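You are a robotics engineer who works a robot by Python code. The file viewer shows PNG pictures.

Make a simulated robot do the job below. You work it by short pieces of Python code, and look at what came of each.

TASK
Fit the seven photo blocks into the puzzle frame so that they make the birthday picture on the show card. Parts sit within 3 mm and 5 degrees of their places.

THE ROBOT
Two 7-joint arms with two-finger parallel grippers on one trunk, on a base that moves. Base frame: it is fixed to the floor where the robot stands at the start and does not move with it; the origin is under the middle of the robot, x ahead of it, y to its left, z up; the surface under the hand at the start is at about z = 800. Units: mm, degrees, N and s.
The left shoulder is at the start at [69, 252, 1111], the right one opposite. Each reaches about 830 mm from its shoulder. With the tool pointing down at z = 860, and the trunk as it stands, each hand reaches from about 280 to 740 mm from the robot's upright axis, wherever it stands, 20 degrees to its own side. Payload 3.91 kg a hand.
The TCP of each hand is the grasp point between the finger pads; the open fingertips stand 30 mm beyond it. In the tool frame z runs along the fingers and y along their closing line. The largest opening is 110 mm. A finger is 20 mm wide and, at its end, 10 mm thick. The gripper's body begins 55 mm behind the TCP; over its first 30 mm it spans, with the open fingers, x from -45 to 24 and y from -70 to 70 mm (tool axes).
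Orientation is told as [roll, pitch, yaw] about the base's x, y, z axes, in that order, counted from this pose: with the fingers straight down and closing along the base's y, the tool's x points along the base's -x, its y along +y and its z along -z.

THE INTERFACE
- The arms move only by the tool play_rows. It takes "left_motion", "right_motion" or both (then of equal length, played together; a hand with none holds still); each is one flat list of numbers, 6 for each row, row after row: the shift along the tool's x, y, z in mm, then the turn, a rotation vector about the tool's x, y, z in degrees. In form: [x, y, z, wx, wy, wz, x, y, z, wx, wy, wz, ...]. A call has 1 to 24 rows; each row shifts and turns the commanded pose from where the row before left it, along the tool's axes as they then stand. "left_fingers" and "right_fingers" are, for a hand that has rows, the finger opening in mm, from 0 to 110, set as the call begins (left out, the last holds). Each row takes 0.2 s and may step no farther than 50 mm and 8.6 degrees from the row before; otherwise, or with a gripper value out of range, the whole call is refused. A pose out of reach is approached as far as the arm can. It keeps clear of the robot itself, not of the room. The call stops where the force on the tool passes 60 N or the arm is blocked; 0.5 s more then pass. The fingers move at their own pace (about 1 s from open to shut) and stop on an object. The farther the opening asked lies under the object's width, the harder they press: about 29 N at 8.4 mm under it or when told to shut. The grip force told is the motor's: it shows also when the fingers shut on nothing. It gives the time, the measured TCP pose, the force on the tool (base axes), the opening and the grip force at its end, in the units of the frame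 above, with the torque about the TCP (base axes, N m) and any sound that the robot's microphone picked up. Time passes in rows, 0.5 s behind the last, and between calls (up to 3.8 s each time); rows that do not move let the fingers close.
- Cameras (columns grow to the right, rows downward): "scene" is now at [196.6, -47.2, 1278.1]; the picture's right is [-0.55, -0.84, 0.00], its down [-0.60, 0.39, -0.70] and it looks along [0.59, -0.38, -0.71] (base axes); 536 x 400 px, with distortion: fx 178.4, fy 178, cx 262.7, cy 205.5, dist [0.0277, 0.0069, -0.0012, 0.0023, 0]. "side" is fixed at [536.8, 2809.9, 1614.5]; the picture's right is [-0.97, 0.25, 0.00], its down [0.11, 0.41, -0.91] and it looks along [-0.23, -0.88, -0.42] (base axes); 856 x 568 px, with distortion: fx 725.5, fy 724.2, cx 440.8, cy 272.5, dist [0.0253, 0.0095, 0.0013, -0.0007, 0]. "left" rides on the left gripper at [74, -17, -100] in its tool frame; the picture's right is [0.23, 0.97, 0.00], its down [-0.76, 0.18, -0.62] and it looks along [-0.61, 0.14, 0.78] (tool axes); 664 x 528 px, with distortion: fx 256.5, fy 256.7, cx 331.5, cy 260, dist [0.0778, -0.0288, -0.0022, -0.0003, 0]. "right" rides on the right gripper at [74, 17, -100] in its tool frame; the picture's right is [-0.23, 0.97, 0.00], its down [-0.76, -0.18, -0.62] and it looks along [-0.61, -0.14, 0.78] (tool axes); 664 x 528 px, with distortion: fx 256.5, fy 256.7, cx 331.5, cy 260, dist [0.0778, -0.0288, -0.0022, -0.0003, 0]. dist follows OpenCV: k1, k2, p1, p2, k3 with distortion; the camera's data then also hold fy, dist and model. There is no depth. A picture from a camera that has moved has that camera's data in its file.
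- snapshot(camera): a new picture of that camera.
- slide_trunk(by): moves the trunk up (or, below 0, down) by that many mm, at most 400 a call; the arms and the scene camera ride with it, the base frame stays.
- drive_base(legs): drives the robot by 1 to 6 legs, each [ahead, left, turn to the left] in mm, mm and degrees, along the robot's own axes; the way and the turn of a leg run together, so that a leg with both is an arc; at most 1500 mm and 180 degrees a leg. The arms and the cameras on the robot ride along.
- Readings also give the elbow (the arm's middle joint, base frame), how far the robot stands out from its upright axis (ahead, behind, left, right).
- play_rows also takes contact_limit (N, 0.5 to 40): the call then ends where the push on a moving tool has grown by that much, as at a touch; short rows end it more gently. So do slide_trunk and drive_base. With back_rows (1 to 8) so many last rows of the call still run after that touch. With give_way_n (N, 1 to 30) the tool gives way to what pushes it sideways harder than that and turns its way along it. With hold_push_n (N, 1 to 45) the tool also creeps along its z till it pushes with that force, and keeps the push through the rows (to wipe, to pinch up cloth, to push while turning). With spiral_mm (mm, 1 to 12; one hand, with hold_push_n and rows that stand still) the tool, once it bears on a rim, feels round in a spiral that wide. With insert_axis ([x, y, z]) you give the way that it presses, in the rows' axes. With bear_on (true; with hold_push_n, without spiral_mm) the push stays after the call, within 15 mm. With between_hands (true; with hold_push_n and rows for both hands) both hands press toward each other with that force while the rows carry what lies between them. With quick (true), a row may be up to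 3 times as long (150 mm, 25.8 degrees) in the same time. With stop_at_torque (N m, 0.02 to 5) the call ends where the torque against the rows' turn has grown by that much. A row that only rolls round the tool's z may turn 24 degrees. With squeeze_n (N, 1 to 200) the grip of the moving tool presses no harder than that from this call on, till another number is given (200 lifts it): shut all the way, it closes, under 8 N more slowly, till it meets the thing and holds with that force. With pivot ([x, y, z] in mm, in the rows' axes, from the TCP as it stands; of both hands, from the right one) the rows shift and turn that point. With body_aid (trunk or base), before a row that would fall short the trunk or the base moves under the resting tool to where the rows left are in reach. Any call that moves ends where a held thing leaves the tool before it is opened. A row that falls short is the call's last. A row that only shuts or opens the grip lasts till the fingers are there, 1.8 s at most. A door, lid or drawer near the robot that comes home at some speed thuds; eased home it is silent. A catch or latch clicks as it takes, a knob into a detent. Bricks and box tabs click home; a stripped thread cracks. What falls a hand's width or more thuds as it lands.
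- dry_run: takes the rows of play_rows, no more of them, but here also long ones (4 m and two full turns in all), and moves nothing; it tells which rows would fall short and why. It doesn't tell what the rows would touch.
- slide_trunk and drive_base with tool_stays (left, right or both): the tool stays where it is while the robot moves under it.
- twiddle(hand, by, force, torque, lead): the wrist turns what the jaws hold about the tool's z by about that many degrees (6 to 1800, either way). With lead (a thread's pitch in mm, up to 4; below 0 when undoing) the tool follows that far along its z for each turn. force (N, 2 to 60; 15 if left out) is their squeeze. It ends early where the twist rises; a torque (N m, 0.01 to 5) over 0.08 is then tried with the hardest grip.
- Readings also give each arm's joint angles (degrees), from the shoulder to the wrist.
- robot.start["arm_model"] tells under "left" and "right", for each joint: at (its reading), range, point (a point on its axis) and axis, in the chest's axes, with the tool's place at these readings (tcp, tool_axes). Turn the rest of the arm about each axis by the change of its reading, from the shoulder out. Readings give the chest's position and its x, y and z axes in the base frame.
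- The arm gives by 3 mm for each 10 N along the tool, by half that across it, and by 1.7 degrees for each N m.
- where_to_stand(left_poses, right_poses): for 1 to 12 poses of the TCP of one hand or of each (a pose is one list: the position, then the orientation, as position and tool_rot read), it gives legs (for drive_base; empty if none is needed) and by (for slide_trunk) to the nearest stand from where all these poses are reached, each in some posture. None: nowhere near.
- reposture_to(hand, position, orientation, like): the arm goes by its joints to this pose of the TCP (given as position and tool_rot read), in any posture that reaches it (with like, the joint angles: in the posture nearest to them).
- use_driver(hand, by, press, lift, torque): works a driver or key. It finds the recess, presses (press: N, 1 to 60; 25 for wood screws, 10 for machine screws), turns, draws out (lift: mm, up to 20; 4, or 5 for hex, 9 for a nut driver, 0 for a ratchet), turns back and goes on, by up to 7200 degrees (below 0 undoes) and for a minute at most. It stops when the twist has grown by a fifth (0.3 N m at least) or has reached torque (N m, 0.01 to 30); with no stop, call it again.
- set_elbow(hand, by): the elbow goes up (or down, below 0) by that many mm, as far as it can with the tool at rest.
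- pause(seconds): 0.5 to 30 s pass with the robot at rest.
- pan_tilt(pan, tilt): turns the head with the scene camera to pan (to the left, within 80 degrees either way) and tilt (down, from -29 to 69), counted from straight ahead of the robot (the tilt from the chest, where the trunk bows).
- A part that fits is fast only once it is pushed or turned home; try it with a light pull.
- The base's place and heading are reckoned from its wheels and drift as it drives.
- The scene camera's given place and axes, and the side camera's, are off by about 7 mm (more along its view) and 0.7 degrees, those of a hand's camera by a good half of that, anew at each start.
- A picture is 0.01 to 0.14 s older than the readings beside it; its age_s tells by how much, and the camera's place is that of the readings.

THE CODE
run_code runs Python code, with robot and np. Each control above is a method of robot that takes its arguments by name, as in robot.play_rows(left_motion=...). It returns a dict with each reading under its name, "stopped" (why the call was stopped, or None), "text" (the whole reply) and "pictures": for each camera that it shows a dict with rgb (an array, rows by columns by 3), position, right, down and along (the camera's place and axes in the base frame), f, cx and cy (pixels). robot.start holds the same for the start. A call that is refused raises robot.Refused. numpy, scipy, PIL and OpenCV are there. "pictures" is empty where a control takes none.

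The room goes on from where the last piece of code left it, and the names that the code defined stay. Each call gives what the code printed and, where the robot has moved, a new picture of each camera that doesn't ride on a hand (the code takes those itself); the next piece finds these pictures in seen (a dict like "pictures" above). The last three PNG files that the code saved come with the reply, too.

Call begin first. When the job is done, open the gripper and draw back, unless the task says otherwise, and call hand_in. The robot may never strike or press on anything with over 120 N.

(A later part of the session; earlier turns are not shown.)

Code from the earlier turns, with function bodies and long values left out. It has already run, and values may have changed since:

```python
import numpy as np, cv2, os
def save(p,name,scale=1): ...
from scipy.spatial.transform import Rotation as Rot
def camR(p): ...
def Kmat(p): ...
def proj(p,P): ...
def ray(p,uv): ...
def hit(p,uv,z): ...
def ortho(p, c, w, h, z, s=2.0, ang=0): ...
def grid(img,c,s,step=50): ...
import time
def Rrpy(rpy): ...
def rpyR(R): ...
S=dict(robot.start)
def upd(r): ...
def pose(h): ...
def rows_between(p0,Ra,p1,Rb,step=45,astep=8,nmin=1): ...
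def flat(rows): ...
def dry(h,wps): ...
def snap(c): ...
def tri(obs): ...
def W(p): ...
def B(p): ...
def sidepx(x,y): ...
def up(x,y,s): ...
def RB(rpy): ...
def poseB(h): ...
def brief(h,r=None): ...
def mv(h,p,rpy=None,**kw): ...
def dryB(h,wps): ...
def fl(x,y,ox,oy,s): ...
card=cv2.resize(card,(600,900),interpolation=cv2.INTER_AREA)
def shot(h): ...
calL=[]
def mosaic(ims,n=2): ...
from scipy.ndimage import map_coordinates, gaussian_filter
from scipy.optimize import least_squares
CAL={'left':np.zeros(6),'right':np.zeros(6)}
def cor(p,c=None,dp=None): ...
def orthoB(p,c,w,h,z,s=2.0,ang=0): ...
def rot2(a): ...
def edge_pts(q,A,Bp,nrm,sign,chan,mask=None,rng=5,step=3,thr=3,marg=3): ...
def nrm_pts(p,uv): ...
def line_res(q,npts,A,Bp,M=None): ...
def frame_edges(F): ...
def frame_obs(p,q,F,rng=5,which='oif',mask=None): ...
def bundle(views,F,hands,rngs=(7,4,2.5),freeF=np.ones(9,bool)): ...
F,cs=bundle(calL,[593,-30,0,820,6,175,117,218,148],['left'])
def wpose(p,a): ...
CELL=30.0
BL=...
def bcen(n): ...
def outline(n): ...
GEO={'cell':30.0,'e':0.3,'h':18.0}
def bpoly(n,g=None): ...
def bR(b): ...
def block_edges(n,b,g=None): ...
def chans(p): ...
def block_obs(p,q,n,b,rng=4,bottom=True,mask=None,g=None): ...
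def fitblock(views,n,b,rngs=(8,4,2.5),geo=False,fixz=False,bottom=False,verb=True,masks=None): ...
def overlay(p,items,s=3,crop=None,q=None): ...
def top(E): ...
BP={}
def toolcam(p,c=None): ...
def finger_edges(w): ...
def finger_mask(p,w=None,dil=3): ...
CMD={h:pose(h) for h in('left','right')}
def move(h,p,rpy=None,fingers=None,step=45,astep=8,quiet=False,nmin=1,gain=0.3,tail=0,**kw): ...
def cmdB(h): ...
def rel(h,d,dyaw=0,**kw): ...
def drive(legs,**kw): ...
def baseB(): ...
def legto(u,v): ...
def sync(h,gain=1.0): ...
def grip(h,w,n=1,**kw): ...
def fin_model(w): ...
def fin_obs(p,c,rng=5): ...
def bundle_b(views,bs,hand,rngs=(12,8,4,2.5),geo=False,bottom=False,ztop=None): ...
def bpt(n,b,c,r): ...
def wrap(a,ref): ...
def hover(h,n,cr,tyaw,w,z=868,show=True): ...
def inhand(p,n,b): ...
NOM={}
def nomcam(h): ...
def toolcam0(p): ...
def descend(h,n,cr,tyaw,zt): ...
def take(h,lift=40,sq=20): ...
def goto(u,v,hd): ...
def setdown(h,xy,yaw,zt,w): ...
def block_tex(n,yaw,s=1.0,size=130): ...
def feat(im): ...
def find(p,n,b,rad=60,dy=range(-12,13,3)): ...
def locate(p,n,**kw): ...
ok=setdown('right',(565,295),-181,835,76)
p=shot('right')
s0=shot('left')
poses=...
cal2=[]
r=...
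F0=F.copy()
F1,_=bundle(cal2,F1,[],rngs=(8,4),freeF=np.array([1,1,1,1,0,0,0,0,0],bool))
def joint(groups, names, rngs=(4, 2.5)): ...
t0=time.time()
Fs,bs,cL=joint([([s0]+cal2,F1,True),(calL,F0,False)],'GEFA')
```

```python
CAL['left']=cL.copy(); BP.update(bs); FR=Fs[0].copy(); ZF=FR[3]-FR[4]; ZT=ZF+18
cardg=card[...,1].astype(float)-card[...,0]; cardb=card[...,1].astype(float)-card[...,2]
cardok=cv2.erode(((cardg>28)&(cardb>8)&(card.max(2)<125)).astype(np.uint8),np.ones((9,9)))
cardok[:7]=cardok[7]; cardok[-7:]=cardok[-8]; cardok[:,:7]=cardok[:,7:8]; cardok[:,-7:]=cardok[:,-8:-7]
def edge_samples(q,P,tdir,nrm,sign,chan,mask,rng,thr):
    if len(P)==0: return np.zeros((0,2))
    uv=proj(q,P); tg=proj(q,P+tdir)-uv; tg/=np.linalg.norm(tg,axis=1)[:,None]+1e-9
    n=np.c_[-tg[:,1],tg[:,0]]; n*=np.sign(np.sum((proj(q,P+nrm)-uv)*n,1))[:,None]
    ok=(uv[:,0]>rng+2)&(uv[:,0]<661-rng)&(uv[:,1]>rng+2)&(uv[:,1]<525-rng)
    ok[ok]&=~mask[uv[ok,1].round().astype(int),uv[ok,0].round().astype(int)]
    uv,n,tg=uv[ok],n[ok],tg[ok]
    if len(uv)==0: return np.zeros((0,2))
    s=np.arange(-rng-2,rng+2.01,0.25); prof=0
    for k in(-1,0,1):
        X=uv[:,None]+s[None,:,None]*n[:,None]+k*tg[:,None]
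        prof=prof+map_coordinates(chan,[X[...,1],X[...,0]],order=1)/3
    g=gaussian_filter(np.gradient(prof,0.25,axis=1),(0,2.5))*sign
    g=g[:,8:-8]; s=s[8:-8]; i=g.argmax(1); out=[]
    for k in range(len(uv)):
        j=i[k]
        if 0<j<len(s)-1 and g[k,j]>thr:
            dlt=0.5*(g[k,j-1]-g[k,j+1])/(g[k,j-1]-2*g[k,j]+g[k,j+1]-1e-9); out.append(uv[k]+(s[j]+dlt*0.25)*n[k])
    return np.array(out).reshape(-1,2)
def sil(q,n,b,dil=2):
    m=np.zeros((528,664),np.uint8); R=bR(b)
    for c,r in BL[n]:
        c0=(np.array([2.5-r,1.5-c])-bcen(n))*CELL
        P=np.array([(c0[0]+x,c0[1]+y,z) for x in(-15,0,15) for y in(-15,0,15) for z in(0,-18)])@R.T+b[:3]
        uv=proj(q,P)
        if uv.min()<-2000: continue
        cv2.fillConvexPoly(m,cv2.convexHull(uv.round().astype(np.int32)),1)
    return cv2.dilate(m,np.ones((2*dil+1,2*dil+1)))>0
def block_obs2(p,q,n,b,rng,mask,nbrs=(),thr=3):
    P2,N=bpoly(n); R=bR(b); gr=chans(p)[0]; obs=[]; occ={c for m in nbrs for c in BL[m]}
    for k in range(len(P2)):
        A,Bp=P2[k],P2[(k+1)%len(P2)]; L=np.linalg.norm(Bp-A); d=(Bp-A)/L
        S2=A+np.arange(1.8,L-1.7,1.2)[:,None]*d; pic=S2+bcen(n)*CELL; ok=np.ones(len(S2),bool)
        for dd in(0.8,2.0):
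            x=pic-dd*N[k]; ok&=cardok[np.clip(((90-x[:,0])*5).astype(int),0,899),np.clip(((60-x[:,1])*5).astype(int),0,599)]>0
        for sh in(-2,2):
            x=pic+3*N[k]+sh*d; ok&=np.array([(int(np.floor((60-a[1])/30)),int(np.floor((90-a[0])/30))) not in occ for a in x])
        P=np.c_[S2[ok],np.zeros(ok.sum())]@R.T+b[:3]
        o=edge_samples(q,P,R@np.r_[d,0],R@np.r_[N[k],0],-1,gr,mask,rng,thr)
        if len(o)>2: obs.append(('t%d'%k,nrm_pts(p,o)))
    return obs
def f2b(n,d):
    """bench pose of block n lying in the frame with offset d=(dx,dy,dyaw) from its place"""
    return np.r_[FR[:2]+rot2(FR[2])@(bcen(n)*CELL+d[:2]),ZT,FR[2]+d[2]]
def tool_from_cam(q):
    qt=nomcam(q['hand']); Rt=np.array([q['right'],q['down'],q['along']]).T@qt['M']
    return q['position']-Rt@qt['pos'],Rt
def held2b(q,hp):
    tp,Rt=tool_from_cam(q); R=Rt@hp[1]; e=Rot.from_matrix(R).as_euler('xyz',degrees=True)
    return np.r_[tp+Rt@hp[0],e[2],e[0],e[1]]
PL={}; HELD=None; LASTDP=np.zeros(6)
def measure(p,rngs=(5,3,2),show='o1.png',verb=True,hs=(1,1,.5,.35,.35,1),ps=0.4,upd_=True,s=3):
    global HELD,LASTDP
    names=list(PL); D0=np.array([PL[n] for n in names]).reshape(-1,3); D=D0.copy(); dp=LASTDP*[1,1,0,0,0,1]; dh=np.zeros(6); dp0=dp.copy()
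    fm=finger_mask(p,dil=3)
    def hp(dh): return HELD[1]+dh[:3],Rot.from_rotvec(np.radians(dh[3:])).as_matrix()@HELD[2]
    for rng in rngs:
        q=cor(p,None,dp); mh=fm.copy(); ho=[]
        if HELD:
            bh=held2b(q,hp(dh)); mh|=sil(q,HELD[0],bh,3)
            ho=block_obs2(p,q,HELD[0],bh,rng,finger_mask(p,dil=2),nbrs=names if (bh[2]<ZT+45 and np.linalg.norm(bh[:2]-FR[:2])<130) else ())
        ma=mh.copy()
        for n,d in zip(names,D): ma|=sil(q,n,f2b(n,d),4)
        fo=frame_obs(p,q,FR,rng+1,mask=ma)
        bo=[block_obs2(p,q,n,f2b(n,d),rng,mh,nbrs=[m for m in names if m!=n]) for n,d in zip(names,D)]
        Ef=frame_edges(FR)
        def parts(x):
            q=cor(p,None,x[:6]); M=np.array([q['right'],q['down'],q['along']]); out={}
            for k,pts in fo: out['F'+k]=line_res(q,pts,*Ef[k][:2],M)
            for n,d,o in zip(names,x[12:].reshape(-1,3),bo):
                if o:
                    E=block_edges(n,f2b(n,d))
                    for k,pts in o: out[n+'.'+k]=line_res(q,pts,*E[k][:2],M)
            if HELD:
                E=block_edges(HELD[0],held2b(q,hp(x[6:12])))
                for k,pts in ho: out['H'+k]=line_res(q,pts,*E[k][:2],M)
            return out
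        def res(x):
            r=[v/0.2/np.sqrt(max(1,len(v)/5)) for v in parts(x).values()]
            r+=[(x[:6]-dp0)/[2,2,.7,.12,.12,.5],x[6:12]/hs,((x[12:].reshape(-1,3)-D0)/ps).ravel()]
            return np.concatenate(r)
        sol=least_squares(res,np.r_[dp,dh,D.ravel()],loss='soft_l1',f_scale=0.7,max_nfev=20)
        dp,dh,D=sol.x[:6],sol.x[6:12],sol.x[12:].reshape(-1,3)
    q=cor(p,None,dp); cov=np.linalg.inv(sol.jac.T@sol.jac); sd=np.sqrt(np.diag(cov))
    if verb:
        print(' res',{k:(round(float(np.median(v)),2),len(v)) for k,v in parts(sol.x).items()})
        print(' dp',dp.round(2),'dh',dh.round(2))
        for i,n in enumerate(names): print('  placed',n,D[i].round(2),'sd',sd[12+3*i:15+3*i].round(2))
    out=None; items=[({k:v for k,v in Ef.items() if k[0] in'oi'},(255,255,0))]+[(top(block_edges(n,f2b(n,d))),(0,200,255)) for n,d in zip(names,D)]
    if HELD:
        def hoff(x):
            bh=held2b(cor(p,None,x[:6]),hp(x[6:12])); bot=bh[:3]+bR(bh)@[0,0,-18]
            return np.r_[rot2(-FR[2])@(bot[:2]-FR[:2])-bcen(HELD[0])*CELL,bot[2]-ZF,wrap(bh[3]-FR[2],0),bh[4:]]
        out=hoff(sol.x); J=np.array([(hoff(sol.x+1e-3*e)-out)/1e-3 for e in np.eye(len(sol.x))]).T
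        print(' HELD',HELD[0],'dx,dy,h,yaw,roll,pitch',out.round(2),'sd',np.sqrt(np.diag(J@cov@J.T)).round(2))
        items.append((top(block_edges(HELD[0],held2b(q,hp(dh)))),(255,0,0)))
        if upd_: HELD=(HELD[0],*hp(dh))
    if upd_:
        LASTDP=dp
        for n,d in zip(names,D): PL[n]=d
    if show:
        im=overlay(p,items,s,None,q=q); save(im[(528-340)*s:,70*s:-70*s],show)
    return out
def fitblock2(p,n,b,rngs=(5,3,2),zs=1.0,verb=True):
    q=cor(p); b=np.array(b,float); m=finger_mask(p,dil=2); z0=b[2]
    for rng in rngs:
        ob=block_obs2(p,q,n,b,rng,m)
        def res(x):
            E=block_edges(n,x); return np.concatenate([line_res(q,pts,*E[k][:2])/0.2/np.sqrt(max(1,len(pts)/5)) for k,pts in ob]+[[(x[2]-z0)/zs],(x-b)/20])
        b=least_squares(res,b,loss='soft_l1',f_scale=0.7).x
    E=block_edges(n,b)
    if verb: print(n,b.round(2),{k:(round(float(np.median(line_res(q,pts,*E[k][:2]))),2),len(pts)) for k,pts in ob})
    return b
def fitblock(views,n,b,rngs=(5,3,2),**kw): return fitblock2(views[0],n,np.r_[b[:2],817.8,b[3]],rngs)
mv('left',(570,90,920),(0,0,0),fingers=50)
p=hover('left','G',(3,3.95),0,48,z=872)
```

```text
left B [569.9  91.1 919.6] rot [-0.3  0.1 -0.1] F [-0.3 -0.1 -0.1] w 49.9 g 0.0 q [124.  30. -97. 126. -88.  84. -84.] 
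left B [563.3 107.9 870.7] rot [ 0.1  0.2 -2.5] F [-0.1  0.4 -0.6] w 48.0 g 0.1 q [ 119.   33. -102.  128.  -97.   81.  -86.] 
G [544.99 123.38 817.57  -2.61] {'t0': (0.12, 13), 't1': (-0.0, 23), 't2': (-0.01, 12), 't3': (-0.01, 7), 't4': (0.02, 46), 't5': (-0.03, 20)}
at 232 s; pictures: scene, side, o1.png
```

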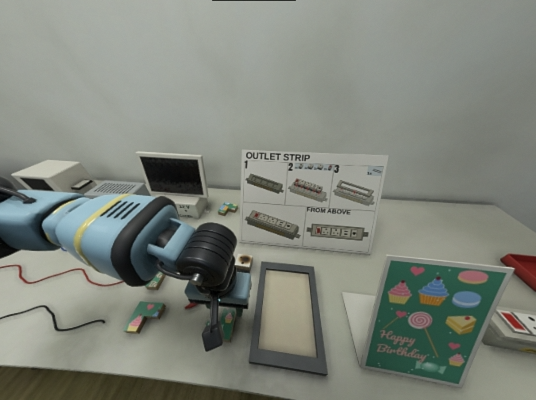

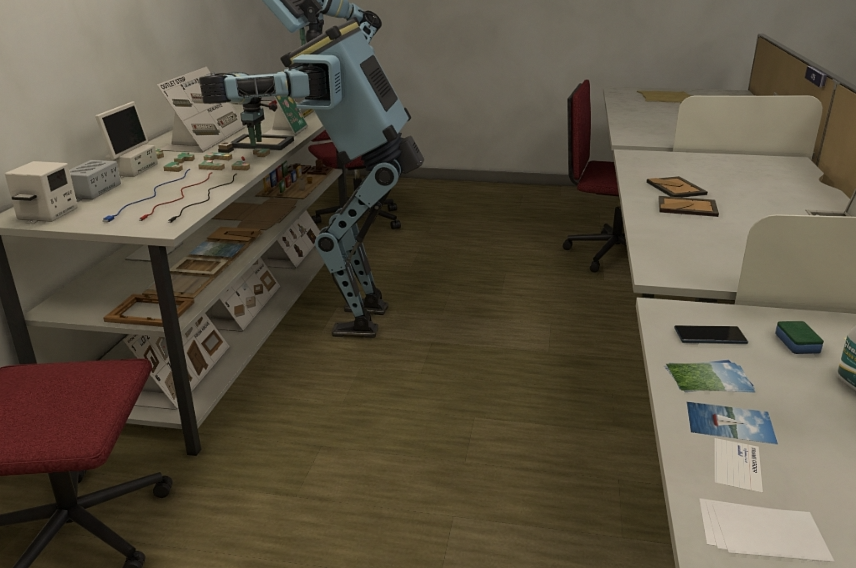

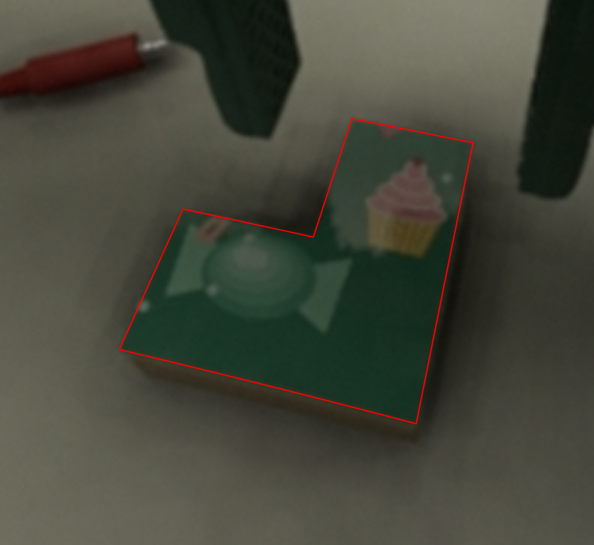

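```python
def pickL(n,cr,tyaw,zt=840,lift=45,sq=28):
    global HELD
    ok=descend('left',n,cr,tyaw,zt)
    if not ok: print('not gripped'); return False
    r=grip('left',0,1,squeeze_n=sq); grip('left',0,1); brief('left',r)
    p=shot('left'); b=fitblock2(p,n,BP[n]); t,R=inhand(p,n,b); HELD=(n,t,R); print('in hand',t.round(2))
    r=rel('left',(0,0,lift),step=6,tail=1)
    return True
def target_tcp(n,d,h):
    """TCP pose (bench) that puts held block n at offset d, its underside h above the floor"""
    b=f2b(n,np.array(d,float)); b[2]+=h; 
    yaw_in=Rot.from_matrix(HELD[2]).as_matrix()
    R=bR(b)@HELD[2].T
    yaw=rpyR(R)[2]; Rt=Rrpy((0,0,yaw))
    return b[:3]-Rt@HELD[1]-LASTDP[:3]*0,yaw
ok=pickL('G',(3,3.95),0)
if ok:
    t,yaw=target_tcp('G',(2.5,2.5,0),30)
    mv('left',(t[0],t[1],885),(0,0,yaw),step=25)
    t,yaw=target_tcp('G',(2.5,2.5,0),12)
    mv('left',t,(0,0,yaw),step=6,tail=2)
    p=shot('left'); m=measure(p)
```

```text
every row is in reach
left B [561.5 109.  840.5] rot [ 0.2 -0.2 -2.5] F [-0.3 -0.  -0.5] w 48.0 g 0.1 q [ 116.   32. -104.  127. -102.   79.  -85.] 
G [545.96 123.37 818.65  -2.56] {'t0': (0.11, 10), 't1': (0.1, 23), 't2': (0.04, 12), 't3': (-0.05, 7), 't4': (0.06, 46), 't5': (-0.05, 20)}
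grip point in tool [-0.6  0.3 22.7]
left B [561.5 109.1 840.5] rot [ 0.2 -0.2 -2.5] F [ 0.8 -0.2 -0.1] w 28.3 g 28.8 q [ 116.   32. -104.  127. -102.   79.  -85.] 
G [545.96 123.38 818.55  -2.43] {'t0': (0.26, 13), 't2': (0.08, 8), 't3': (-0.1, 7), 't4': (0.09, 46), 't5': (-0.13, 20)}
in hand [15.76 15.33 22.62]
left B [559.7 109.  884.5] rot [ 0.2 -0.2 -2.5] F [0.8 0.5 0.4] w 28.3 g 29.2 q [ 120.   33. -100.  129.  -95.   82.  -85.] 
left B [546.7 -73.6 886.3] rot [ 0.1 -0.3 -3.4] F [-0.8 -0.1 -0.2] w 28.3 g 28.9 q [117.   0. -96. 106. -93.  85. -77.] 
left B [544.4 -73.1 864.3] rot [-0.1 -0.2 -3.4] F [ 0.6  0.9 -0.1] w 28.3 g 29.0 q [115.   1. -98. 106. -96.  83. -77.] 
 res {'Fo1': (-0.44, 24), 'Fi1': (0.88, 11), 'Fi2': (0.0, 18), 'Fo3': (-0.08, 48), 'Ff3': (0.13, 40), 'Ht0': (0.28, 7), 'Ht2': (-0.03, 11), 'Ht3': (-0.03, 7), 'Ht4': (0.08, 46), 'Ht5': (-0.01, 20)}
 dp [-1.74 -0.23 -3.36  0.14 -0.31 -0.23] dh [0.05 0.01 0.09 0.04 0.22 0.02]
 HELD G dx,dy,h,yaw,roll,pitch [ 0.99  1.95 10.2  -0.42 -0.13 -0.04] sd [0.25 0.19 0.53 0.22 0.39 0.33]
at 241 s; pictures: scene, side, o1.png
```

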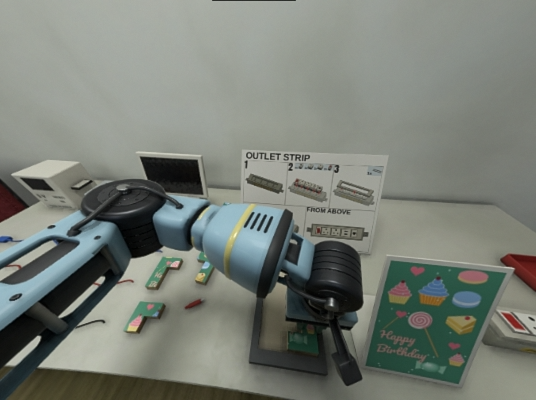

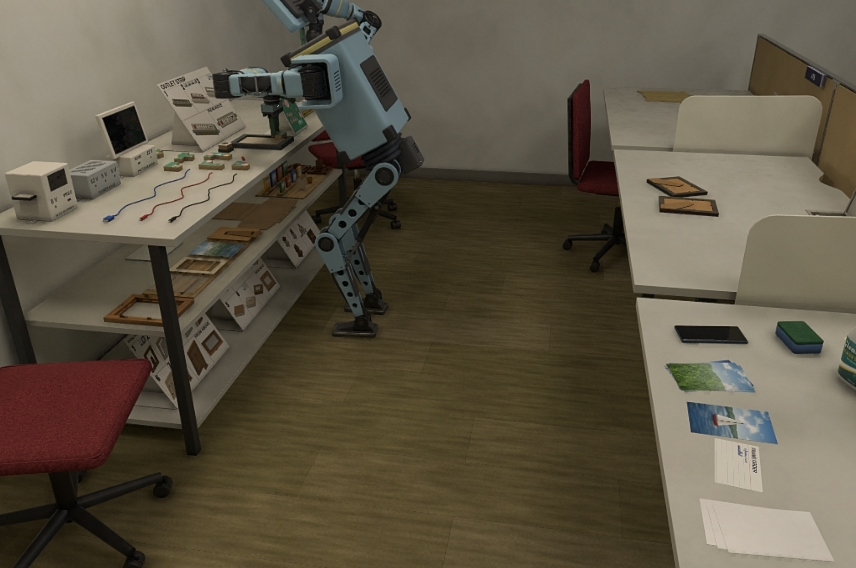

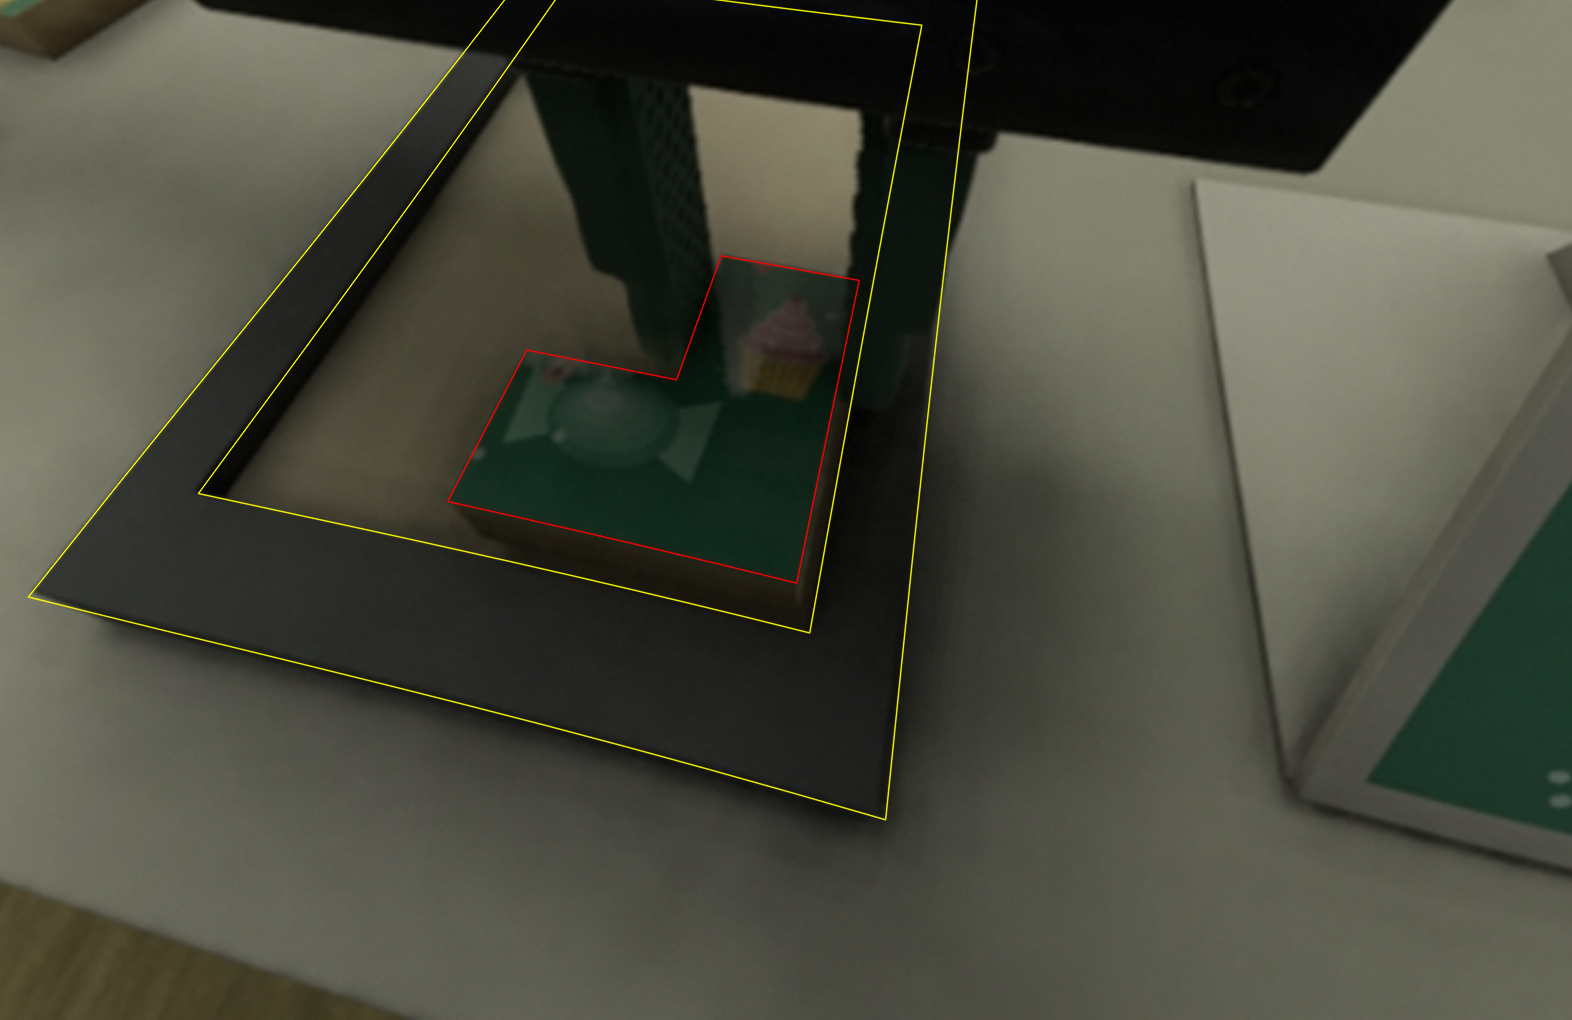

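```python
def bright(im,g=0.55,k=1.3): return (np.clip((im/255.*k),0,1)**g*255).astype(np.uint8)
ps_=[shot('left') for i in range(4)]
pa=dict(ps_[-1]); pa['rgb']=np.mean([x['rgb'] for x in ps_],0).astype(np.float32)
print('noise',np.std(ps_[0]['rgb'].astype(float)-ps_[1]['rgb'])/1.414)
im=cv2.resize(bright(pa['rgb'],0.7,2.5)[30:290,220:560],None,fx=4.5,fy=4.5,interpolation=cv2.INTER_CUBIC)[::-1,::-1]
save(im.copy(),'o1.png')
q=cor(pa); E=frame_edges(FR); gray=pa['rgb']@[.5,.5,0]
import matplotlib; matplotlib.use('Agg'); import matplotlib.pyplot as plt
fig,ax=plt.subplots(2,3,figsize=(15,8)); ax=ax.ravel()
for a_,(k,t0_,t1_) in zip(ax,[('o1',.7,.95),('i1',.8,.97),('o2',.1,.9),('i2',.6,.9),('o3',.1,.5),('i3',.1,.5)]):
    A,Bp,n=E[k]; ts=np.linspace(t0_,t1_,40); ds=np.arange(-8,8,.1)
    P=A+ts[:,None,None]*(Bp-A)+ds[None,:,None]*n; uv=proj(q,P)
    a_.plot(ds,map_coordinates(gray,[uv[...,1],uv[...,0]],order=1).mean(0)); a_.set_title(k); a_.grid()
plt.savefig('o2.png',dpi=70)
```

```text
noise 1.8404533632423041
Traceback (most recent call last):
  File "code45", line 9, in <module>
    import matplotlib; matplotlib.use('Agg'); import matplotlib.pyplot as plt
    ^^^^^^^^^^^^^^^^^
ModuleNotFoundError: No module named 'matplotlib'
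at 241 s; pictures: o1.png
```

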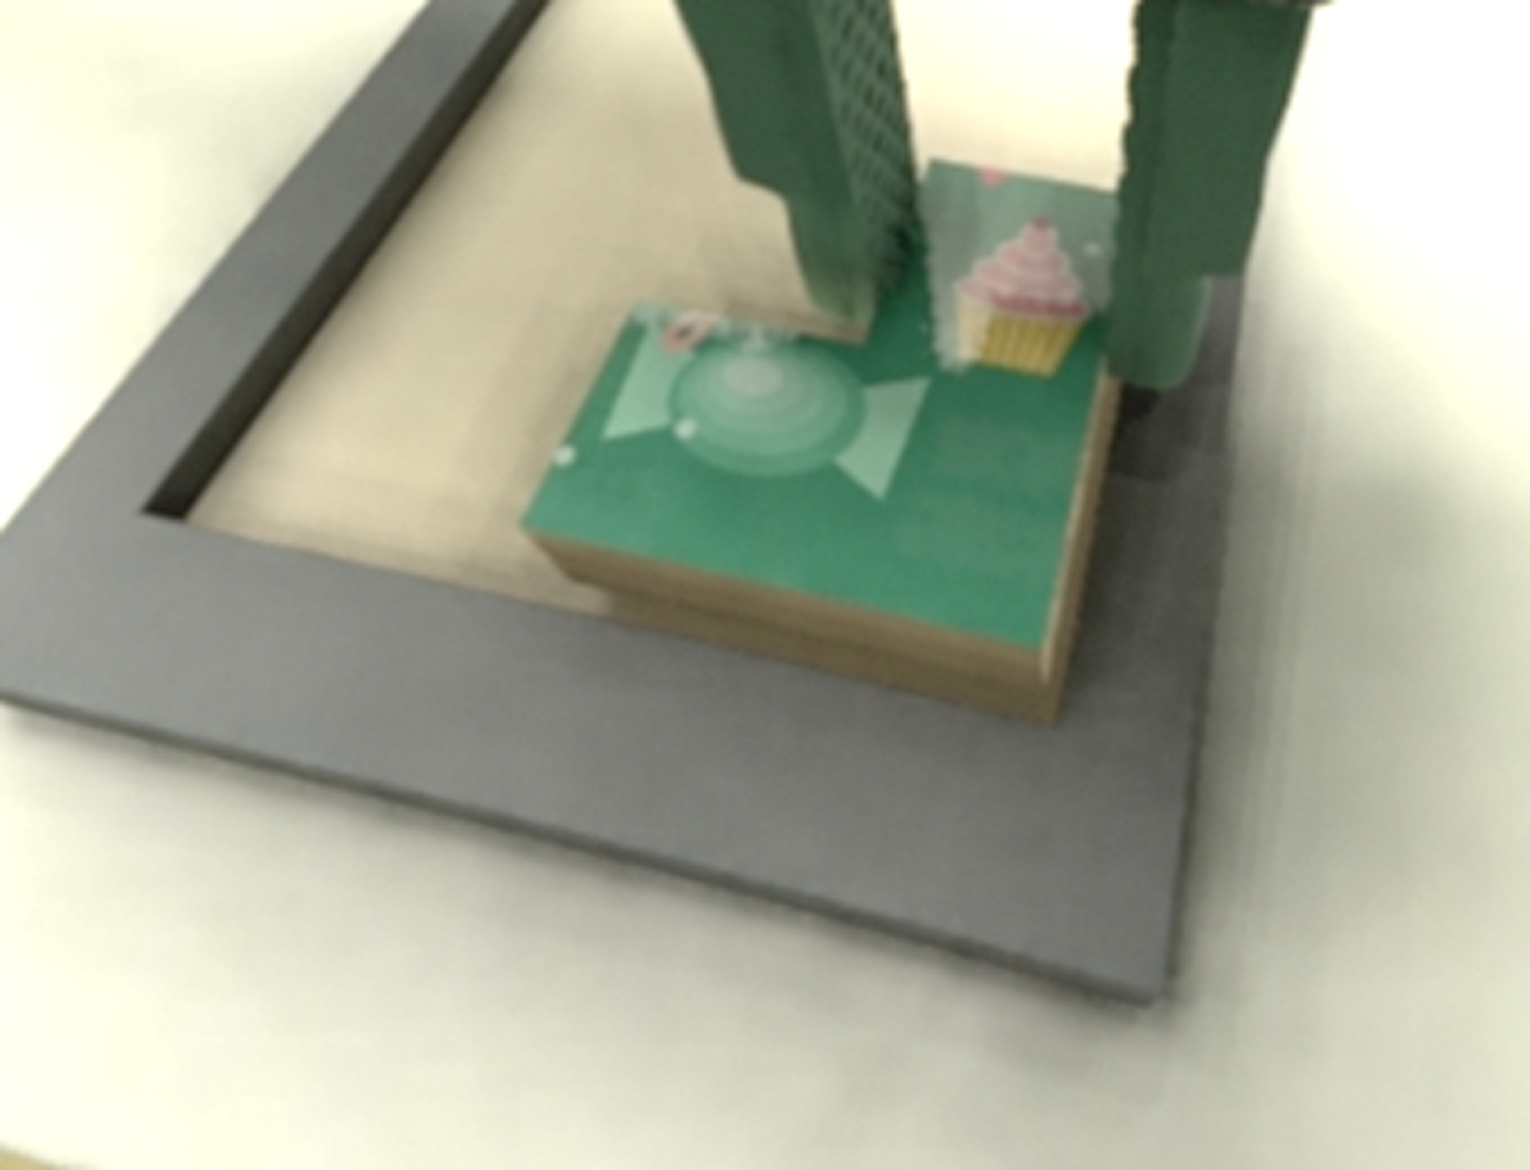

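```python
print(q['position'],cmdB('left'),tool_from_cam(q)[0])
rb=(pa['rgb'][...,0]-pa['rgb'][...,2])
for k,t0_,t1_ in [('o1',.7,.8),('o1',.85,.97),('i1',.85,.97),('o2',.1,.4),('o2',.6,.9),('i2',.1,.4),('i2',.6,.85),('o3',.05,.2),('o3',.4,.6),('i3',.1,.5),('f3',.1,.5)]:
    A,Bp,n=E[k]; ts=np.linspace(t0_,t1_,40); ds=np.arange(-4,4.1,.5)
    P=A+ts[:,None,None]*(Bp-A)+ds[None,:,None]*n; uv=proj(q,P)
    print(k,t0_,map_coordinates(gray,[uv[...,1],uv[...,0]],order=1).mean(0).round().astype(int))
    print('     rb',map_coordinates(rb,[uv[...,1],uv[...,0]],order=1).mean(0).round().astype(int))
```

```text
[464.7678491  -89.059487   971.95418458] (array([545.56729061, -72.44236301, 864.49270398]), array([-0.03007386, -0.05996302, -3.25886708])) [545.32906799 -72.39471529 865.9217228 ]
o1 0.7 [19 19 20 20 20 21 23 25 27 30 34 36 37 38 39 40 41]
     rb [3 3 3 2 3 3 3 4 4 5 5 5 5 6 6 6 6]
o1 0.85 [26 26 26 26 26 24 21 19 21 25 29 31 33 35 37 39 40]
     rb [2 2 2 2 2 2 2 3 3 4 4 4 5 5 5 5 5]
i1 0.85 [37 41 37 30 25 24 20 15 12 11 11 12 12 13 14 15 16]
     rb [ 7 12 14 14 13 11  9  7  5  3  3  3  3  3  3  3  3]
o2 0.1 [38 38 38 38 36 29 24 22 28 35 39 45 51 55 58 60 62]
     rb [2 2 2 2 2 2 3 3 4 4 5 5 6 7 7 7 7]
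o2 0.6 [47 47 47 47 45 38 31 29 38 48 52 57 64 69 74 77 80]
     rb [ 2  2  2  2  2  2  3  4  5  6  7  7  8  8  9  9 10]
i2 0.1 [24 24 25 25 24 23 23 25 27 28 28 29 29 29 30 30 30]
     rb [12 12 12 12 11  9  7  4  3  3  3  2  2  2  3  2  2]
i2 0.6 [65 62 60 59 57 53 46 41 41 42 42 42 42 42 42 43 43]
     rb [18 17 16 16 14 12  9  5  3  2  2  2  2  2  2  2  2]
o3 0.05 [ 48  49  49  49  49  49  49  49  49  49  49  50  56  71  90 105 111]
     rb [ 2  2  2  2  2  2  2  2  2  2  3  4  6  8 10 13 14]
o3 0.4 [38 38 38 38 38 38 38 38 38 38 39 43 52 65 79 90 97]
     rb [ 2  2  2  2  2  2  2  2  3  3  4  5  7  8 10 12 13]
i3 0.1 [34 27 19 12 10 10 10 11 12 12 12 13 13 16 20 25 30]
     rb [9 8 6 5 4 3 3 3 3 3 3 3 3 3 3 3 2]
f3 0.1 [60 58 57 55 53 51 48 46 43 41 38 33 26 17 11  9 10]
     rb [16 16 15 15 15 14 14 13 12 11 10  9  8  6  5  4  3]
at 241 s; pictures: none, as the robot has not moved
```

```python
from scipy.special import erf
SG=0.95
def rim_edge(p,q,A,Bp,nrm,mask,rng,seg=9,marg=4,outw=3.5):
    """top edge of the rim; the rim lies on the -nrm side"""
    L=np.linalg.norm(Bp-A); d=(Bp-A)/L; img=p['rgb'].astype(np.float32); out=[]; wts=[]
    s=np.arange(-rng-4,rng+outw+.01,.5); s0s=np.arange(-rng,rng+.01,.1)
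    for t0 in np.arange(marg,L-marg-seg+.01,seg):
        P=A+(t0+np.linspace(0,seg,10))[:,None]*d
        uv=proj(q,P)
        if uv[:,0].min()<rng+6 or uv[:,0].max()>657-rng or uv[:,1].min()<rng+6 or uv[:,1].max()>521-rng: continue
        tg=proj(q,P+d)-uv; tg/=np.linalg.norm(tg,axis=1)[:,None]; n=np.c_[-tg[:,1],tg[:,0]]; n*=np.sign(np.sum((proj(q,P+nrm)-uv)*n,1))[:,None]
        X=uv[:,None]+s[None,:,None]*n[:,None]; Xi=X.round().astype(int)
        if mask[Xi[:,abs(s)<3,1],Xi[:,abs(s)<3,0]].any(): continue
        pr_=np.stack([map_coordinates(img[...,c],[X[...,1],X[...,0]],order=1).mean(0) for c in range(3)],1)
        pr_=np.c_[pr_.mean(1),(pr_[:,0]-pr_[:,2])*1.2]
        def scan(sel,cands):
            z=(s[sel][None]-cands[:,None])/SG; H=.5*(1+erf(z/1.41421)); Rm=SG*(z*H+np.exp(-z*z/2)*.39894)
            Bm=np.stack([np.ones_like(H),H,Rm],2); y=pr_[sel]
            co=np.linalg.solve(Bm.transpose(0,2,1)@Bm,Bm.transpose(0,2,1)@y)
            return ((Bm@co-y)**2).sum((1,2))
        c=scan(np.ones(len(s),bool),s0s); s0=s0s[c.argmin()]
        for it in range(2):
            cand=s0+np.arange(-1.5,1.51,.05); c=scan((s>=s0-4)&(s<=s0+outw),cand); j=c.argmin(); s0=cand[j]
        if j<6 or j>len(c)-7 or abs(s0)>rng: continue
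        curv=(c[j-6]+c[j+6]-2*c[j])/.09/2; sig=np.sqrt((c[j]/6+.3)/max(curv,1e-6))
        if sig>.45: continue
        out.append(uv[4:6].mean(0)+s0*n[4]); wts.append(sig)
    return np.array(out).reshape(-1,2),np.array(wts)
def frame_obs2(p,q,F,rng,mask):
    E=frame_edges(F); obs=[]
    for k in range(4):
        for nm,sg in(('o',1),('i',-1)):
            A,Bp,n=E[nm+str(k)]; n=n*sg; mid=(A+Bp)/2; side=(q['position']-A)@n; hgt=q['position'][2]-A[2]
            wall=side/hgt*(19 if nm=='o' else 7)*256/np.linalg.norm(q['position']-mid)
            if 0.5<wall<2.5: continue
            o,sg_=rim_edge(p,q,A,Bp,n,mask,rng,outw=3.5 if wall<=0.5 else min(3.5,max(2,wall-1)))
            if len(o): obs.append((nm+str(k),nrm_pts(p,o),sg_))
    return obs
def shot(h,n=1):
    ps=[robot.snapshot(camera=h)['pictures'][h] for i in range(n)]; p=dict(ps[-1]); p['hand']=h
    if n>1: p['rgbf']=np.mean([x['rgb'] for x in ps],0); p['rgb']=p['rgbf'].astype(np.float32)
    p['tp'],p['tR']=pose(h); p['width']=S[h+'_width']; p['cmd']=CMD[h]; fuse(p); return p
def fuse(p):
    if 'fused' in p: return
    h=p['hand']; nomcam(h); M0=NOM[h]; c0=np.array([74,-17 if h=='left' else 17,-100.])
    R1=camR(p).T@M0; t1=p['position']-R1@c0
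    Rs=[R1,p['tR']]; ts=[t1,p['tp']]; w=[1,1]
    if 'cmd' in p and np.linalg.norm(p['cmd'][0]-t1)<3: Rs.append(p['cmd'][1]); ts.append(p['cmd'][0]); w.append(2)
    R=Rot.from_matrix(Rs).mean(w).as_matrix(); t=np.average(ts,0,w)
    p['tp'],p['tR']=t,R; p['position']=t+R@c0; p['right'],p['down'],p['along']=M0@R.T; p['fused']=True
_save=save
def save(p,name,scale=1):
    a=p['rgb'] if isinstance(p,dict) else p
    _save(np.clip(a,0,255).astype(np.uint8),name,scale)
for p in calL+cal2+[s0]: fuse(p)
def joint(groups,names,rngs=(3,2)):
    views=[(p,gi) for gi,g_ in enumerate(groups) for p in g_[0]]; Fs=[g_[1].copy() for g_ in groups]; ng=len(groups)
    X=np.array([bs[n] for n in names]); c=CAL['left'].copy(); dps=np.zeros((len(views),6)); g=dict(GEO)
    masks=[finger_mask(p,dil=5) for p,_ in views]
    for rng in rngs:
        fo=[frame_obs2(p,cor(p,c,dp),Fs[gi],rng,m) for (p,gi),dp,m in zip(views,dps,masks)]
        bo=[[block_obs2(p,cor(p,c,dp),n,b,rng,m) for n,b in zip(names,X)] if groups[gi][2] else [] for (p,gi),dp,m in zip(views,dps,masks)]
        def un(x):
            F2=[np.r_[x[4*i:4*i+4],6.87,x[4*ng:4*ng+4]] for i in range(ng)]; k=4*ng+4
            X2=x[k:k+X.size].reshape(-1,4); k+=X.size; g2=dict(g); g2['e']=x[k+6]
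            return F2,X2,x[k:k+6],g2,x[k+7:].reshape(-1,6)
        def res(x):
            F2,X2,c2,g2,d2=un(x); Ef=[frame_edges(f) for f in F2]; Es=[block_edges(n,b,g2) for n,b in zip(names,X2)]; r=[]
            for (p,gi),dp,f_,ob in zip(views,d2,fo,bo):
                q=cor(p,c2,dp); M=np.array([q['right'],q['down'],q['along']])
                for k,pts,sg in f_: r.append(line_res(q,pts,*Ef[gi][k][:2],M)/np.hypot(sg,.15)/np.sqrt(max(1,len(pts)/5)))
                for E,o in zip(Es,ob):
                    for k,pts in o: r.append(line_res(q,pts,*E[k][:2],M)/0.2/np.sqrt(max(1,len(pts)/5)))
                r.append(dp/[.5,.5,.5,.08,.08,.08])
            r.append(c2/[4,4,4,.4,.4,.4]); r.append((X2[:,2]-X2[:,2].mean())/0.05); r.append([(X2[:,2].mean()-817.8)/0.5])
            r.append([(F2[0][3]-F2[-1][3])/0.5])
            return np.concatenate(r)
        x0=np.r_[np.concatenate([f[:4] for f in Fs]),Fs[0][5:],X.ravel(),c,g['e'],dps.ravel()]
        sol=least_squares(res,x0,loss='soft_l1',x_scale='jac',max_nfev=12)
        Fs,X,c,g,dps=un(sol.x)
    sd=np.sqrt(np.diag(np.linalg.inv(sol.jac.T@sol.jac))); sF,sX,sc_,sg,_=un(sd)
    print(dps.std(0).round(2)); print([f.round(2) for f in Fs],sF[0].round(2)); print(dict(zip(names,X.round(2)))); print(c.round(2),sc_.round(2),g,sg['e'])
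    for (p,gi),dp,f_ in zip(views,dps,fo):
        q=cor(p,c,dp); E=frame_edges(Fs[gi]); print({k:(round(float(np.median(line_res(q,pts,*E[k][:2]))),2),len(pts)) for k,pts,_ in f_})
    return Fs,dict(zip(names,X)),c
Fs2,bs2,cL2=joint([([s0]+cal2,Fs[0],True),(calL,Fs[1],False)],'GEFA')
```

```text
[0.46 0.25 0.48 0.05 0.04 0.05]
[array([590.56, -31.31,  -3.02, 819.17,   6.87, 180.89, 121.02, 224.18, 152.11]), array([591.22, -31.65,  -0.16, 819.06,   6.87, 180.89, 121.02, 224.18, 152.11])] [0.36 0.28 0.13 0.51 6.87 0.17 0.12 0.21 0.15]
{'G': array([545.15, 123.93, 817.55,  -2.37]), 'E': array([550.13, 303.1 , 817.6 ,  -1.39]), 'F': array([660.59, 310.92, 817.61,  -2.11]), 'A': array([683.85, 208.07, 817.64, -11.64])}
[ 4.92 -4.82 -5.59 -0.57 -0.1  -0.08] [0.26 0.33 0.56 0.03 0.03 0.13] {'cell': 30.0, 'e': np.float64(0.31810435924724206), 'h': 18.0} 0.019266310933781002
{'o0': (-0.01, 11), 'i0': (-0.02, 8), 'o3': (0.13, 17), 'i3': (-0.16, 14)}
{'o0': (0.03, 7), 'i0': (0.56, 5), 'o1': (-0.03, 18), 'i1': (-0.04, 16), 'o2': (0.53, 7), 'i2': (-0.22, 10), 'o3': (-0.0, 24), 'i3': (0.58, 19)}
{'i0': (0.01, 3), 'o1': (0.01, 15), 'i1': (-0.07, 13), 'o2': (-0.57, 3), 'i2': (0.22, 8), 'o3': (0.04, 21)}
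{'o0': (-0.05, 7), 'i0': (0.62, 8), 'o1': (-0.07, 6), 'i1': (0.05, 5), 'o2': (-0.01, 16), 'o3': (-0.68, 21), 'i3': (-0.07, 19)}
{'o0': (-0.04, 11), 'i0': (-0.03, 8), 'o1': (0.05, 5), 'o2': (-0.1, 8), 'o3': (0.04, 21), 'i3': (-0.02, 17)}
{'o0': (0.04, 7), 'i0': (-0.14, 6), 'o2': (0.03, 14), 'i2': (-0.1, 11), 'o3': (0.08, 24)}
{'o1': (-0.04, 18), 'i1': (0.0, 16), 'o2': (-0.09, 8), 'i2': (0.18, 6), 'o3': (0.08, 23)}
{'o0': (-0.07, 11), 'i0': (0.02, 9), 'o1': (0.11, 10), 'i1': (-0.03, 9), 'o3': (0.03, 23)}
{'o0': (-0.22, 16), 'i0': (0.36, 12), 'o1': (-0.04, 13), 'o2': (-0.04, 16), 'i2': (0.01, 12), 'o3': (-0.02, 24)}
{'i0': (-0.01, 12), 'o1': (-0.02, 11), 'o2': (-0.07, 13), 'i2': (-0.04, 12), 'o3': (-0.01, 22)}
{'o0': (-0.14, 13), 'i0': (0.6, 12), 'o1': (-0.17, 16), 'i1': (0.05, 13), 'o2': (0.12, 9), 'i2': (-0.26, 12), 'o3': (0.07, 19), 'i3': (-0.36, 19)}
{'o0': (-0.06, 8), 'i0': (0.1, 5), 'o1': (-0.09, 17), 'i1': (-0.09, 17), 'o2': (0.02, 12), 'o3': (-0.11, 24), 'i3': (0.16, 19)}
{'o0': (-0.09, 12), 'o1': (-0.42, 15), 'i1': (1.28, 19), 'o2': (0.02, 13), 'i2': (-0.11, 12), 'o3': (-0.01, 19), 'i3': (0.15, 18)}
{'o0': (-0.04, 7), 'i0': (0.02, 4), 'o1': (0.01, 14), 'o2': (0.0, 6), 'o3': (-0.04, 24), 'i3': (0.05, 19)}
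{'o0': (-0.11, 15), 'i0': (0.3, 12), 'o1': (0.01, 14), 'i2': (-0.13, 1), 'o3': (0.01, 23)}
{'i0': (0.1, 12), 'o1': (-0.09, 11), 'o2': (0.05, 16), 'o3': (-0.08, 22)}
at 241 s; pictures: none, as the robot has not moved
```

```python
def rim_edge(p,q,A,Bp,nrm,mask,rng,hw,seg=9,marg=4):
    L=np.linalg.norm(Bp-A); d=(Bp-A)/L; img=p['rgb'].astype(np.float32); out=[]; wts=[]
    s0s=np.arange(-rng,rng+.01,.1)
    for t0 in np.arange(marg,L-marg-seg+.01,seg):
        P=A+(t0+np.linspace(0,seg,10))[:,None]*d
        uv=proj(q,P)
        if uv[:,0].min()<rng+9 or uv[:,0].max()>654-rng or uv[:,1].min()<rng+9 or uv[:,1].max()>518-rng: continue
        tg=proj(q,P+d)-uv; tg/=np.linalg.norm(tg,axis=1)[:,None]; n=np.c_[-tg[:,1],tg[:,0]]; n*=np.sign(np.sum((proj(q,P+nrm)-uv)*n,1))[:,None]
        wl=float((proj(q,P[4]-[0,0,hw])-uv[4])@n[4])
        if 0.1<wl<1.8: continue
        two=1.8<=wl<6; outw=wl+3 if two else 3.5
        s=np.arange(-rng-4,rng+outw+.01,.5)
        X=uv[:,None]+s[None,:,None]*n[:,None]; Xi=np.clip(X.round().astype(int),0,[663,527]); k=(s>-3)&(s<outw-1)
        if mask[Xi[:,k,1],Xi[:,k,0]].any(): continue
        pr_=np.stack([map_coordinates(img[...,c],[X[...,1],X[...,0]],order=1).mean(0) for c in range(3)],1)
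        pr_=np.c_[pr_.mean(1),(pr_[:,0]-pr_[:,2])*1.2]
        def scan(sel,cands):
            z=(s[sel][None]-cands[:,None])/SG; H=.5*(1+erf(z/1.41421)); bas=[np.ones_like(H),H]
            if two: z=z-wl/SG; H=.5*(1+erf(z/1.41421)); bas.append(H)
            bas.append(SG*(z*H+np.exp(-z*z/2)*.39894))
            Bm=np.stack(bas,2); y=pr_[sel]
            co=np.linalg.solve(Bm.transpose(0,2,1)@Bm+1e-6*np.eye(len(bas)),Bm.transpose(0,2,1)@y)
            c=((Bm@co-y)**2).sum((1,2))
            if wl>0.1: c=c+20*np.maximum(0,co[:,1,0]+.15*co[:,0,0])**2
            return c
        c=scan(np.ones(len(s),bool),s0s); s0=s0s[c.argmin()]
        for it in range(2):
            cand=s0+np.arange(-1.5,1.51,.05); c=scan((s>=s0-4)&(s<=s0+outw),cand); j=c.argmin(); s0=cand[j]
        if j<6 or j>len(c)-7 or abs(s0)>rng: continue
        curv=(c[j-6]+c[j+6]-2*c[j])/.09/2; sig=np.sqrt((c[j]/6+.3)/max(curv,1e-6))
        if sig>.45: continue
        out.append(uv[4:6].mean(0)+s0*n[4]); wts.append(np.hypot(sig,.15 if two else 0))
    return np.array(out).reshape(-1,2),np.array(wts)
def frame_obs2(p,q,F,rng,mask):
    E=frame_edges(F); obs=[]
    for k in range(4):
        for nm,sg in(('o',1),('i',-1)):
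            A,Bp,n=E[nm+str(k)]
            o,sg_=rim_edge(p,q,A,Bp,n*sg,mask,rng,19 if nm=='o' else 6.9)
            if len(o)>1: obs.append((nm+str(k),nrm_pts(p,o),sg_))
    return obs
CAL['left']=cL2; bs=bs2
Fs2,bs2,cL2=joint([([s0]+cal2,Fs2[0],True),(calL,Fs2[1],False)],'GEFA',rngs=(2.5,))
```

```text
[0.21 0.13 0.3  0.03 0.05 0.02]
[array([590.52, -31.29,  -3.02, 819.15,   6.87, 180.86, 120.93, 224.21, 152.13]), array([591.2 , -31.68,  -0.17, 819.06,   6.87, 180.86, 120.93, 224.21, 152.13])] [0.31 0.27 0.13 0.5  6.87 0.18 0.12 0.21 0.15]
{'G': array([545.18, 123.91, 817.53,  -2.39]), 'E': array([550.14, 302.94, 817.62,  -1.38]), 'F': array([660.48, 310.82, 817.65,  -2.22]), 'A': array([683.86, 208.05, 817.67, -11.66])}
[ 4.92 -4.82 -5.6  -0.56 -0.1  -0.08] [0.23 0.31 0.54 0.03 0.03 0.13] {'cell': 30.0, 'e': np.float64(0.3040246012615111), 'h': 18.0} 0.019826159542762036
{'o0': (-0.11, 10), 'i0': (0.03, 8), 'o3': (0.09, 17), 'i3': (-0.26, 14)}
{'o0': (-0.0, 7), 'i0': (0.11, 5), 'o1': (-0.15, 18), 'i1': (0.09, 15), 'o2': (0.46, 7), 'i2': (-0.44, 12), 'o3': (0.04, 24), 'i3': (0.61, 19)}
{'i0': (0.16, 3), 'o1': (-0.02, 15), 'i1': (0.03, 12), 'o2': (-0.28, 4), 'i2': (0.19, 8), 'o3': (0.15, 21)}
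{'o0': (0.03, 7), 'i0': (0.16, 8), 'o1': (-0.19, 6), 'i1': (0.08, 5), 'o2': (0.01, 16), 'o3': (-0.11, 24), 'i3': (-0.02, 19)}
{'o0': (-0.11, 10), 'i0': (0.06, 8), 'o1': (0.03, 4), 'i1': (-0.32, 6), 'o2': (-0.06, 7), 'i2': (-0.15, 6), 'o3': (-0.07, 21), 'i3': (-0.01, 17)}
{'o0': (-0.04, 7), 'i0': (-0.03, 6), 'o2': (-0.12, 14), 'i2': (0.03, 11), 'o3': (0.09, 24), 'i3': (0.12, 19)}
{'o1': (-0.27, 18), 'i1': (0.02, 16), 'o2': (0.07, 8), 'i2': (0.32, 6), 'o3': (0.05, 23)}
{'o0': (-0.07, 11), 'i0': (0.15, 9), 'o1': (0.49, 10), 'i1': (0.55, 9), 'o3': (0.05, 23), 'i3': (0.06, 19)}
{'o0': (-0.1, 16), 'i0': (-0.01, 12), 'o1': (0.04, 13), 'o2': (-0.17, 16), 'i2': (-0.11, 12), 'o3': (0.03, 24)}
{'i0': (-0.08, 12), 'o1': (-0.07, 9), 'i1': (0.22, 9), 'o2': (-0.12, 14), 'i2': (-0.15, 12), 'o3': (0.01, 22), 'i3': (0.04, 19)}
{'o0': (0.01, 13), 'i0': (0.15, 12), 'o1': (-0.1, 16), 'i1': (0.07, 13), 'o2': (0.1, 9), 'o3': (0.05, 19), 'i3': (0.93, 8)}
{'o0': (-0.19, 7), 'i0': (-0.11, 5), 'o1': (-0.27, 16), 'o2': (0.17, 11), 'o3': (-0.08, 24), 'i3': (0.03, 19)}
{'o0': (0.01, 12), 'i0': (0.04, 11), 'o1': (-0.25, 14), 'o2': (-0.02, 13), 'i2': (0.07, 12), 'o3': (-0.02, 19), 'i3': (0.04, 18)}
{'o0': (0.02, 8), 'i0': (0.2, 4), 'o1': (0.08, 14), 'o2': (0.17, 6), 'o3': (0.03, 24), 'i3': (0.06, 19)}
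{'o0': (-0.04, 15), 'i0': (0.17, 12), 'o1': (-0.16, 14), 'i1': (0.01, 14), 'o3': (-0.12, 22), 'i3': (-0.06, 18)}
{'i0': (-0.04, 12), 'o1': (-0.08, 11), 'i1': (0.13, 8), 'o2': (0.01, 16), 'i2': (-0.01, 5), 'o3': (-0.02, 22), 'i3': (0.02, 10)}
at 241 s; pictures: none, as the robot has not moved
```

```python
CAL['left']=cL2; BP.update(bs2); FR=Fs2[0].copy(); ZF=FR[3]-FR[4]; ZT=ZF+18; GEO['e']=0.29
def measure(p,rngs=(4,2.5,2),show='o1.png',verb=True,hs=(.7,.7,.4,.3,.3,.7),ps=0.4,upd_=True,s=3,dps=(1.5,1.5,.5,.1,.1,.3)):
    global HELD,LASTDP
    names=list(PL); D0=np.array([PL[n] for n in names]).reshape(-1,3); D=D0.copy(); dp=LASTDP*[1,1,.5,0,0,1]; dh=np.zeros(6); dp0=dp.copy()
    fm=finger_mask(p,dil=2)
    def hp(dh): return HELD[1]+dh[:3],Rot.from_rotvec(np.radians(dh[3:])).as_matrix()@HELD[2]
    for rng in rngs:
        q=cor(p,None,dp); mh=fm.copy(); ho=[]
        if HELD:
            bh=held2b(q,hp(dh)); mh|=sil(q,HELD[0],bh,3)
            ho=block_obs2(p,q,HELD[0],bh,rng,fm,nbrs=names if (bh[2]<ZT+45 and np.linalg.norm(bh[:2]-FR[:2])<130) else ())
        ma=mh.copy()
        for n,d in zip(names,D): ma|=sil(q,n,f2b(n,d),2)
        fo=frame_obs2(p,q,FR,rng+.5,ma)
        bo=[block_obs2(p,q,n,f2b(n,d),rng,mh,nbrs=[m for m in names if m!=n]) for n,d in zip(names,D)]
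        Ef=frame_edges(FR); sig={'F'+k:np.hypot(sg,.2) for k,_,sg in fo}
        def parts(x):
            q=cor(p,None,x[:6]); M=np.array([q['right'],q['down'],q['along']]); out={}
            for k,pts,_ in fo: out['F'+k]=line_res(q,pts,*Ef[k][:2],M)
            for n,d,o in zip(names,x[12:].reshape(-1,3),bo):
                if o:
                    E=block_edges(n,f2b(n,d))
                    for k,pts in o: out[n+'.'+k]=line_res(q,pts,*E[k][:2],M)
            if HELD:
                E=block_edges(HELD[0],held2b(q,hp(x[6:12])))
                for k,pts in ho: out['H'+k]=line_res(q,pts,*E[k][:2],M)
            return out
        def res(x):
            r=[v/sig.get(k,0.2)/np.sqrt(max(1,len(v)/4)) for k,v in parts(x).items()]
            r+=[(x[:6]-dp0)/dps,x[6:12]/hs,((x[12:].reshape(-1,3)-D0)/ps).ravel()]
            return np.concatenate(r)
        sol=least_squares(res,np.r_[dp,dh,D.ravel()],loss='soft_l1',f_scale=0.8,max_nfev=20)
        dp,dh,D=sol.x[:6],sol.x[6:12],sol.x[12:].reshape(-1,3)
    q=cor(p,None,dp); cov=np.linalg.inv(sol.jac.T@sol.jac); sd=np.sqrt(np.diag(cov))
    if verb:
        print(' res',' '.join('%s:%.2f(%d)'%(k,np.median(v),len(v)) for k,v in parts(sol.x).items()))
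        print(' dp',dp.round(2),'dh',dh.round(2))
    if names: print(' placed',' | '.join('%s %s±%s'%(n,D[i].round(2),sd[12+3*i:14+3*i].max().round(2)) for i,n in enumerate(names)))
    out=None; items=[({k:v for k,v in Ef.items() if k[0] in'oi'},(255,255,0))]+[(top(block_edges(n,f2b(n,d))),(0,200,255)) for n,d in zip(names,D)]
    if HELD:
        def hoff(x):
            bh=held2b(cor(p,None,x[:6]),hp(x[6:12])); bot=bh[:3]+bR(bh)@[0,0,-18]
            return np.r_[rot2(-FR[2])@(bot[:2]-FR[:2])-bcen(HELD[0])*CELL,bot[2]-ZF,wrap(bh[3]-FR[2],0),bh[4:]]
        out=hoff(sol.x); J=np.array([(hoff(sol.x+1e-3*e)-out)/1e-3 for e in np.eye(len(sol.x))]).T
        print(' HELD',HELD[0],'dx,dy,h,yaw,roll,pitch',out.round(2),'sd',np.sqrt(np.diag(J@cov@J.T)).round(2))
        items.append((top(block_edges(HELD[0],held2b(q,hp(dh)))),(255,0,0)))
        if upd_: HELD=(HELD[0],*hp(dh))
    if upd_:
        LASTDP=dp
        for n,d in zip(names,D): PL[n]=d
    if show:
        pb=dict(p); pb['rgb']=bright(p['rgb'],0.7,1.4)
        im=overlay(pb,items,s,None,q=q); save(im[(528-330)*s:,100*s:-100*s],show)
    return out
LASTDP=np.zeros(6); HELD=('G',np.array([15.76,15.33,22.62]),HELD[2])
p=shot('left',4); m=measure(p,hs=(1,1,.7,.3,.3,1))
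```

```text
res Fo1:-0.13(5) Fo2:0.15(16) Fi2:-0.42(5) Fo3:0.04(15) Fi3:-0.19(13) Ht0:0.22(12) Ht2:-0.03(10) Ht3:0.03(7) Ht4:0.02(46) Ht5:0.02(20)
 dp [-0.58 -0.34 -0.57 -0.02 -0.04 -0.16] dh [-0.07  0.11  0.59  0.08 -0.15 -0.19]
 HELD G dx,dy,h,yaw,roll,pitch [ 0.95  1.18 10.71 -0.29 -0.3   0.21] sd [0.16 0.17 0.28 0.18 0.28 0.24]
at 241 s; pictures: o1.png
```

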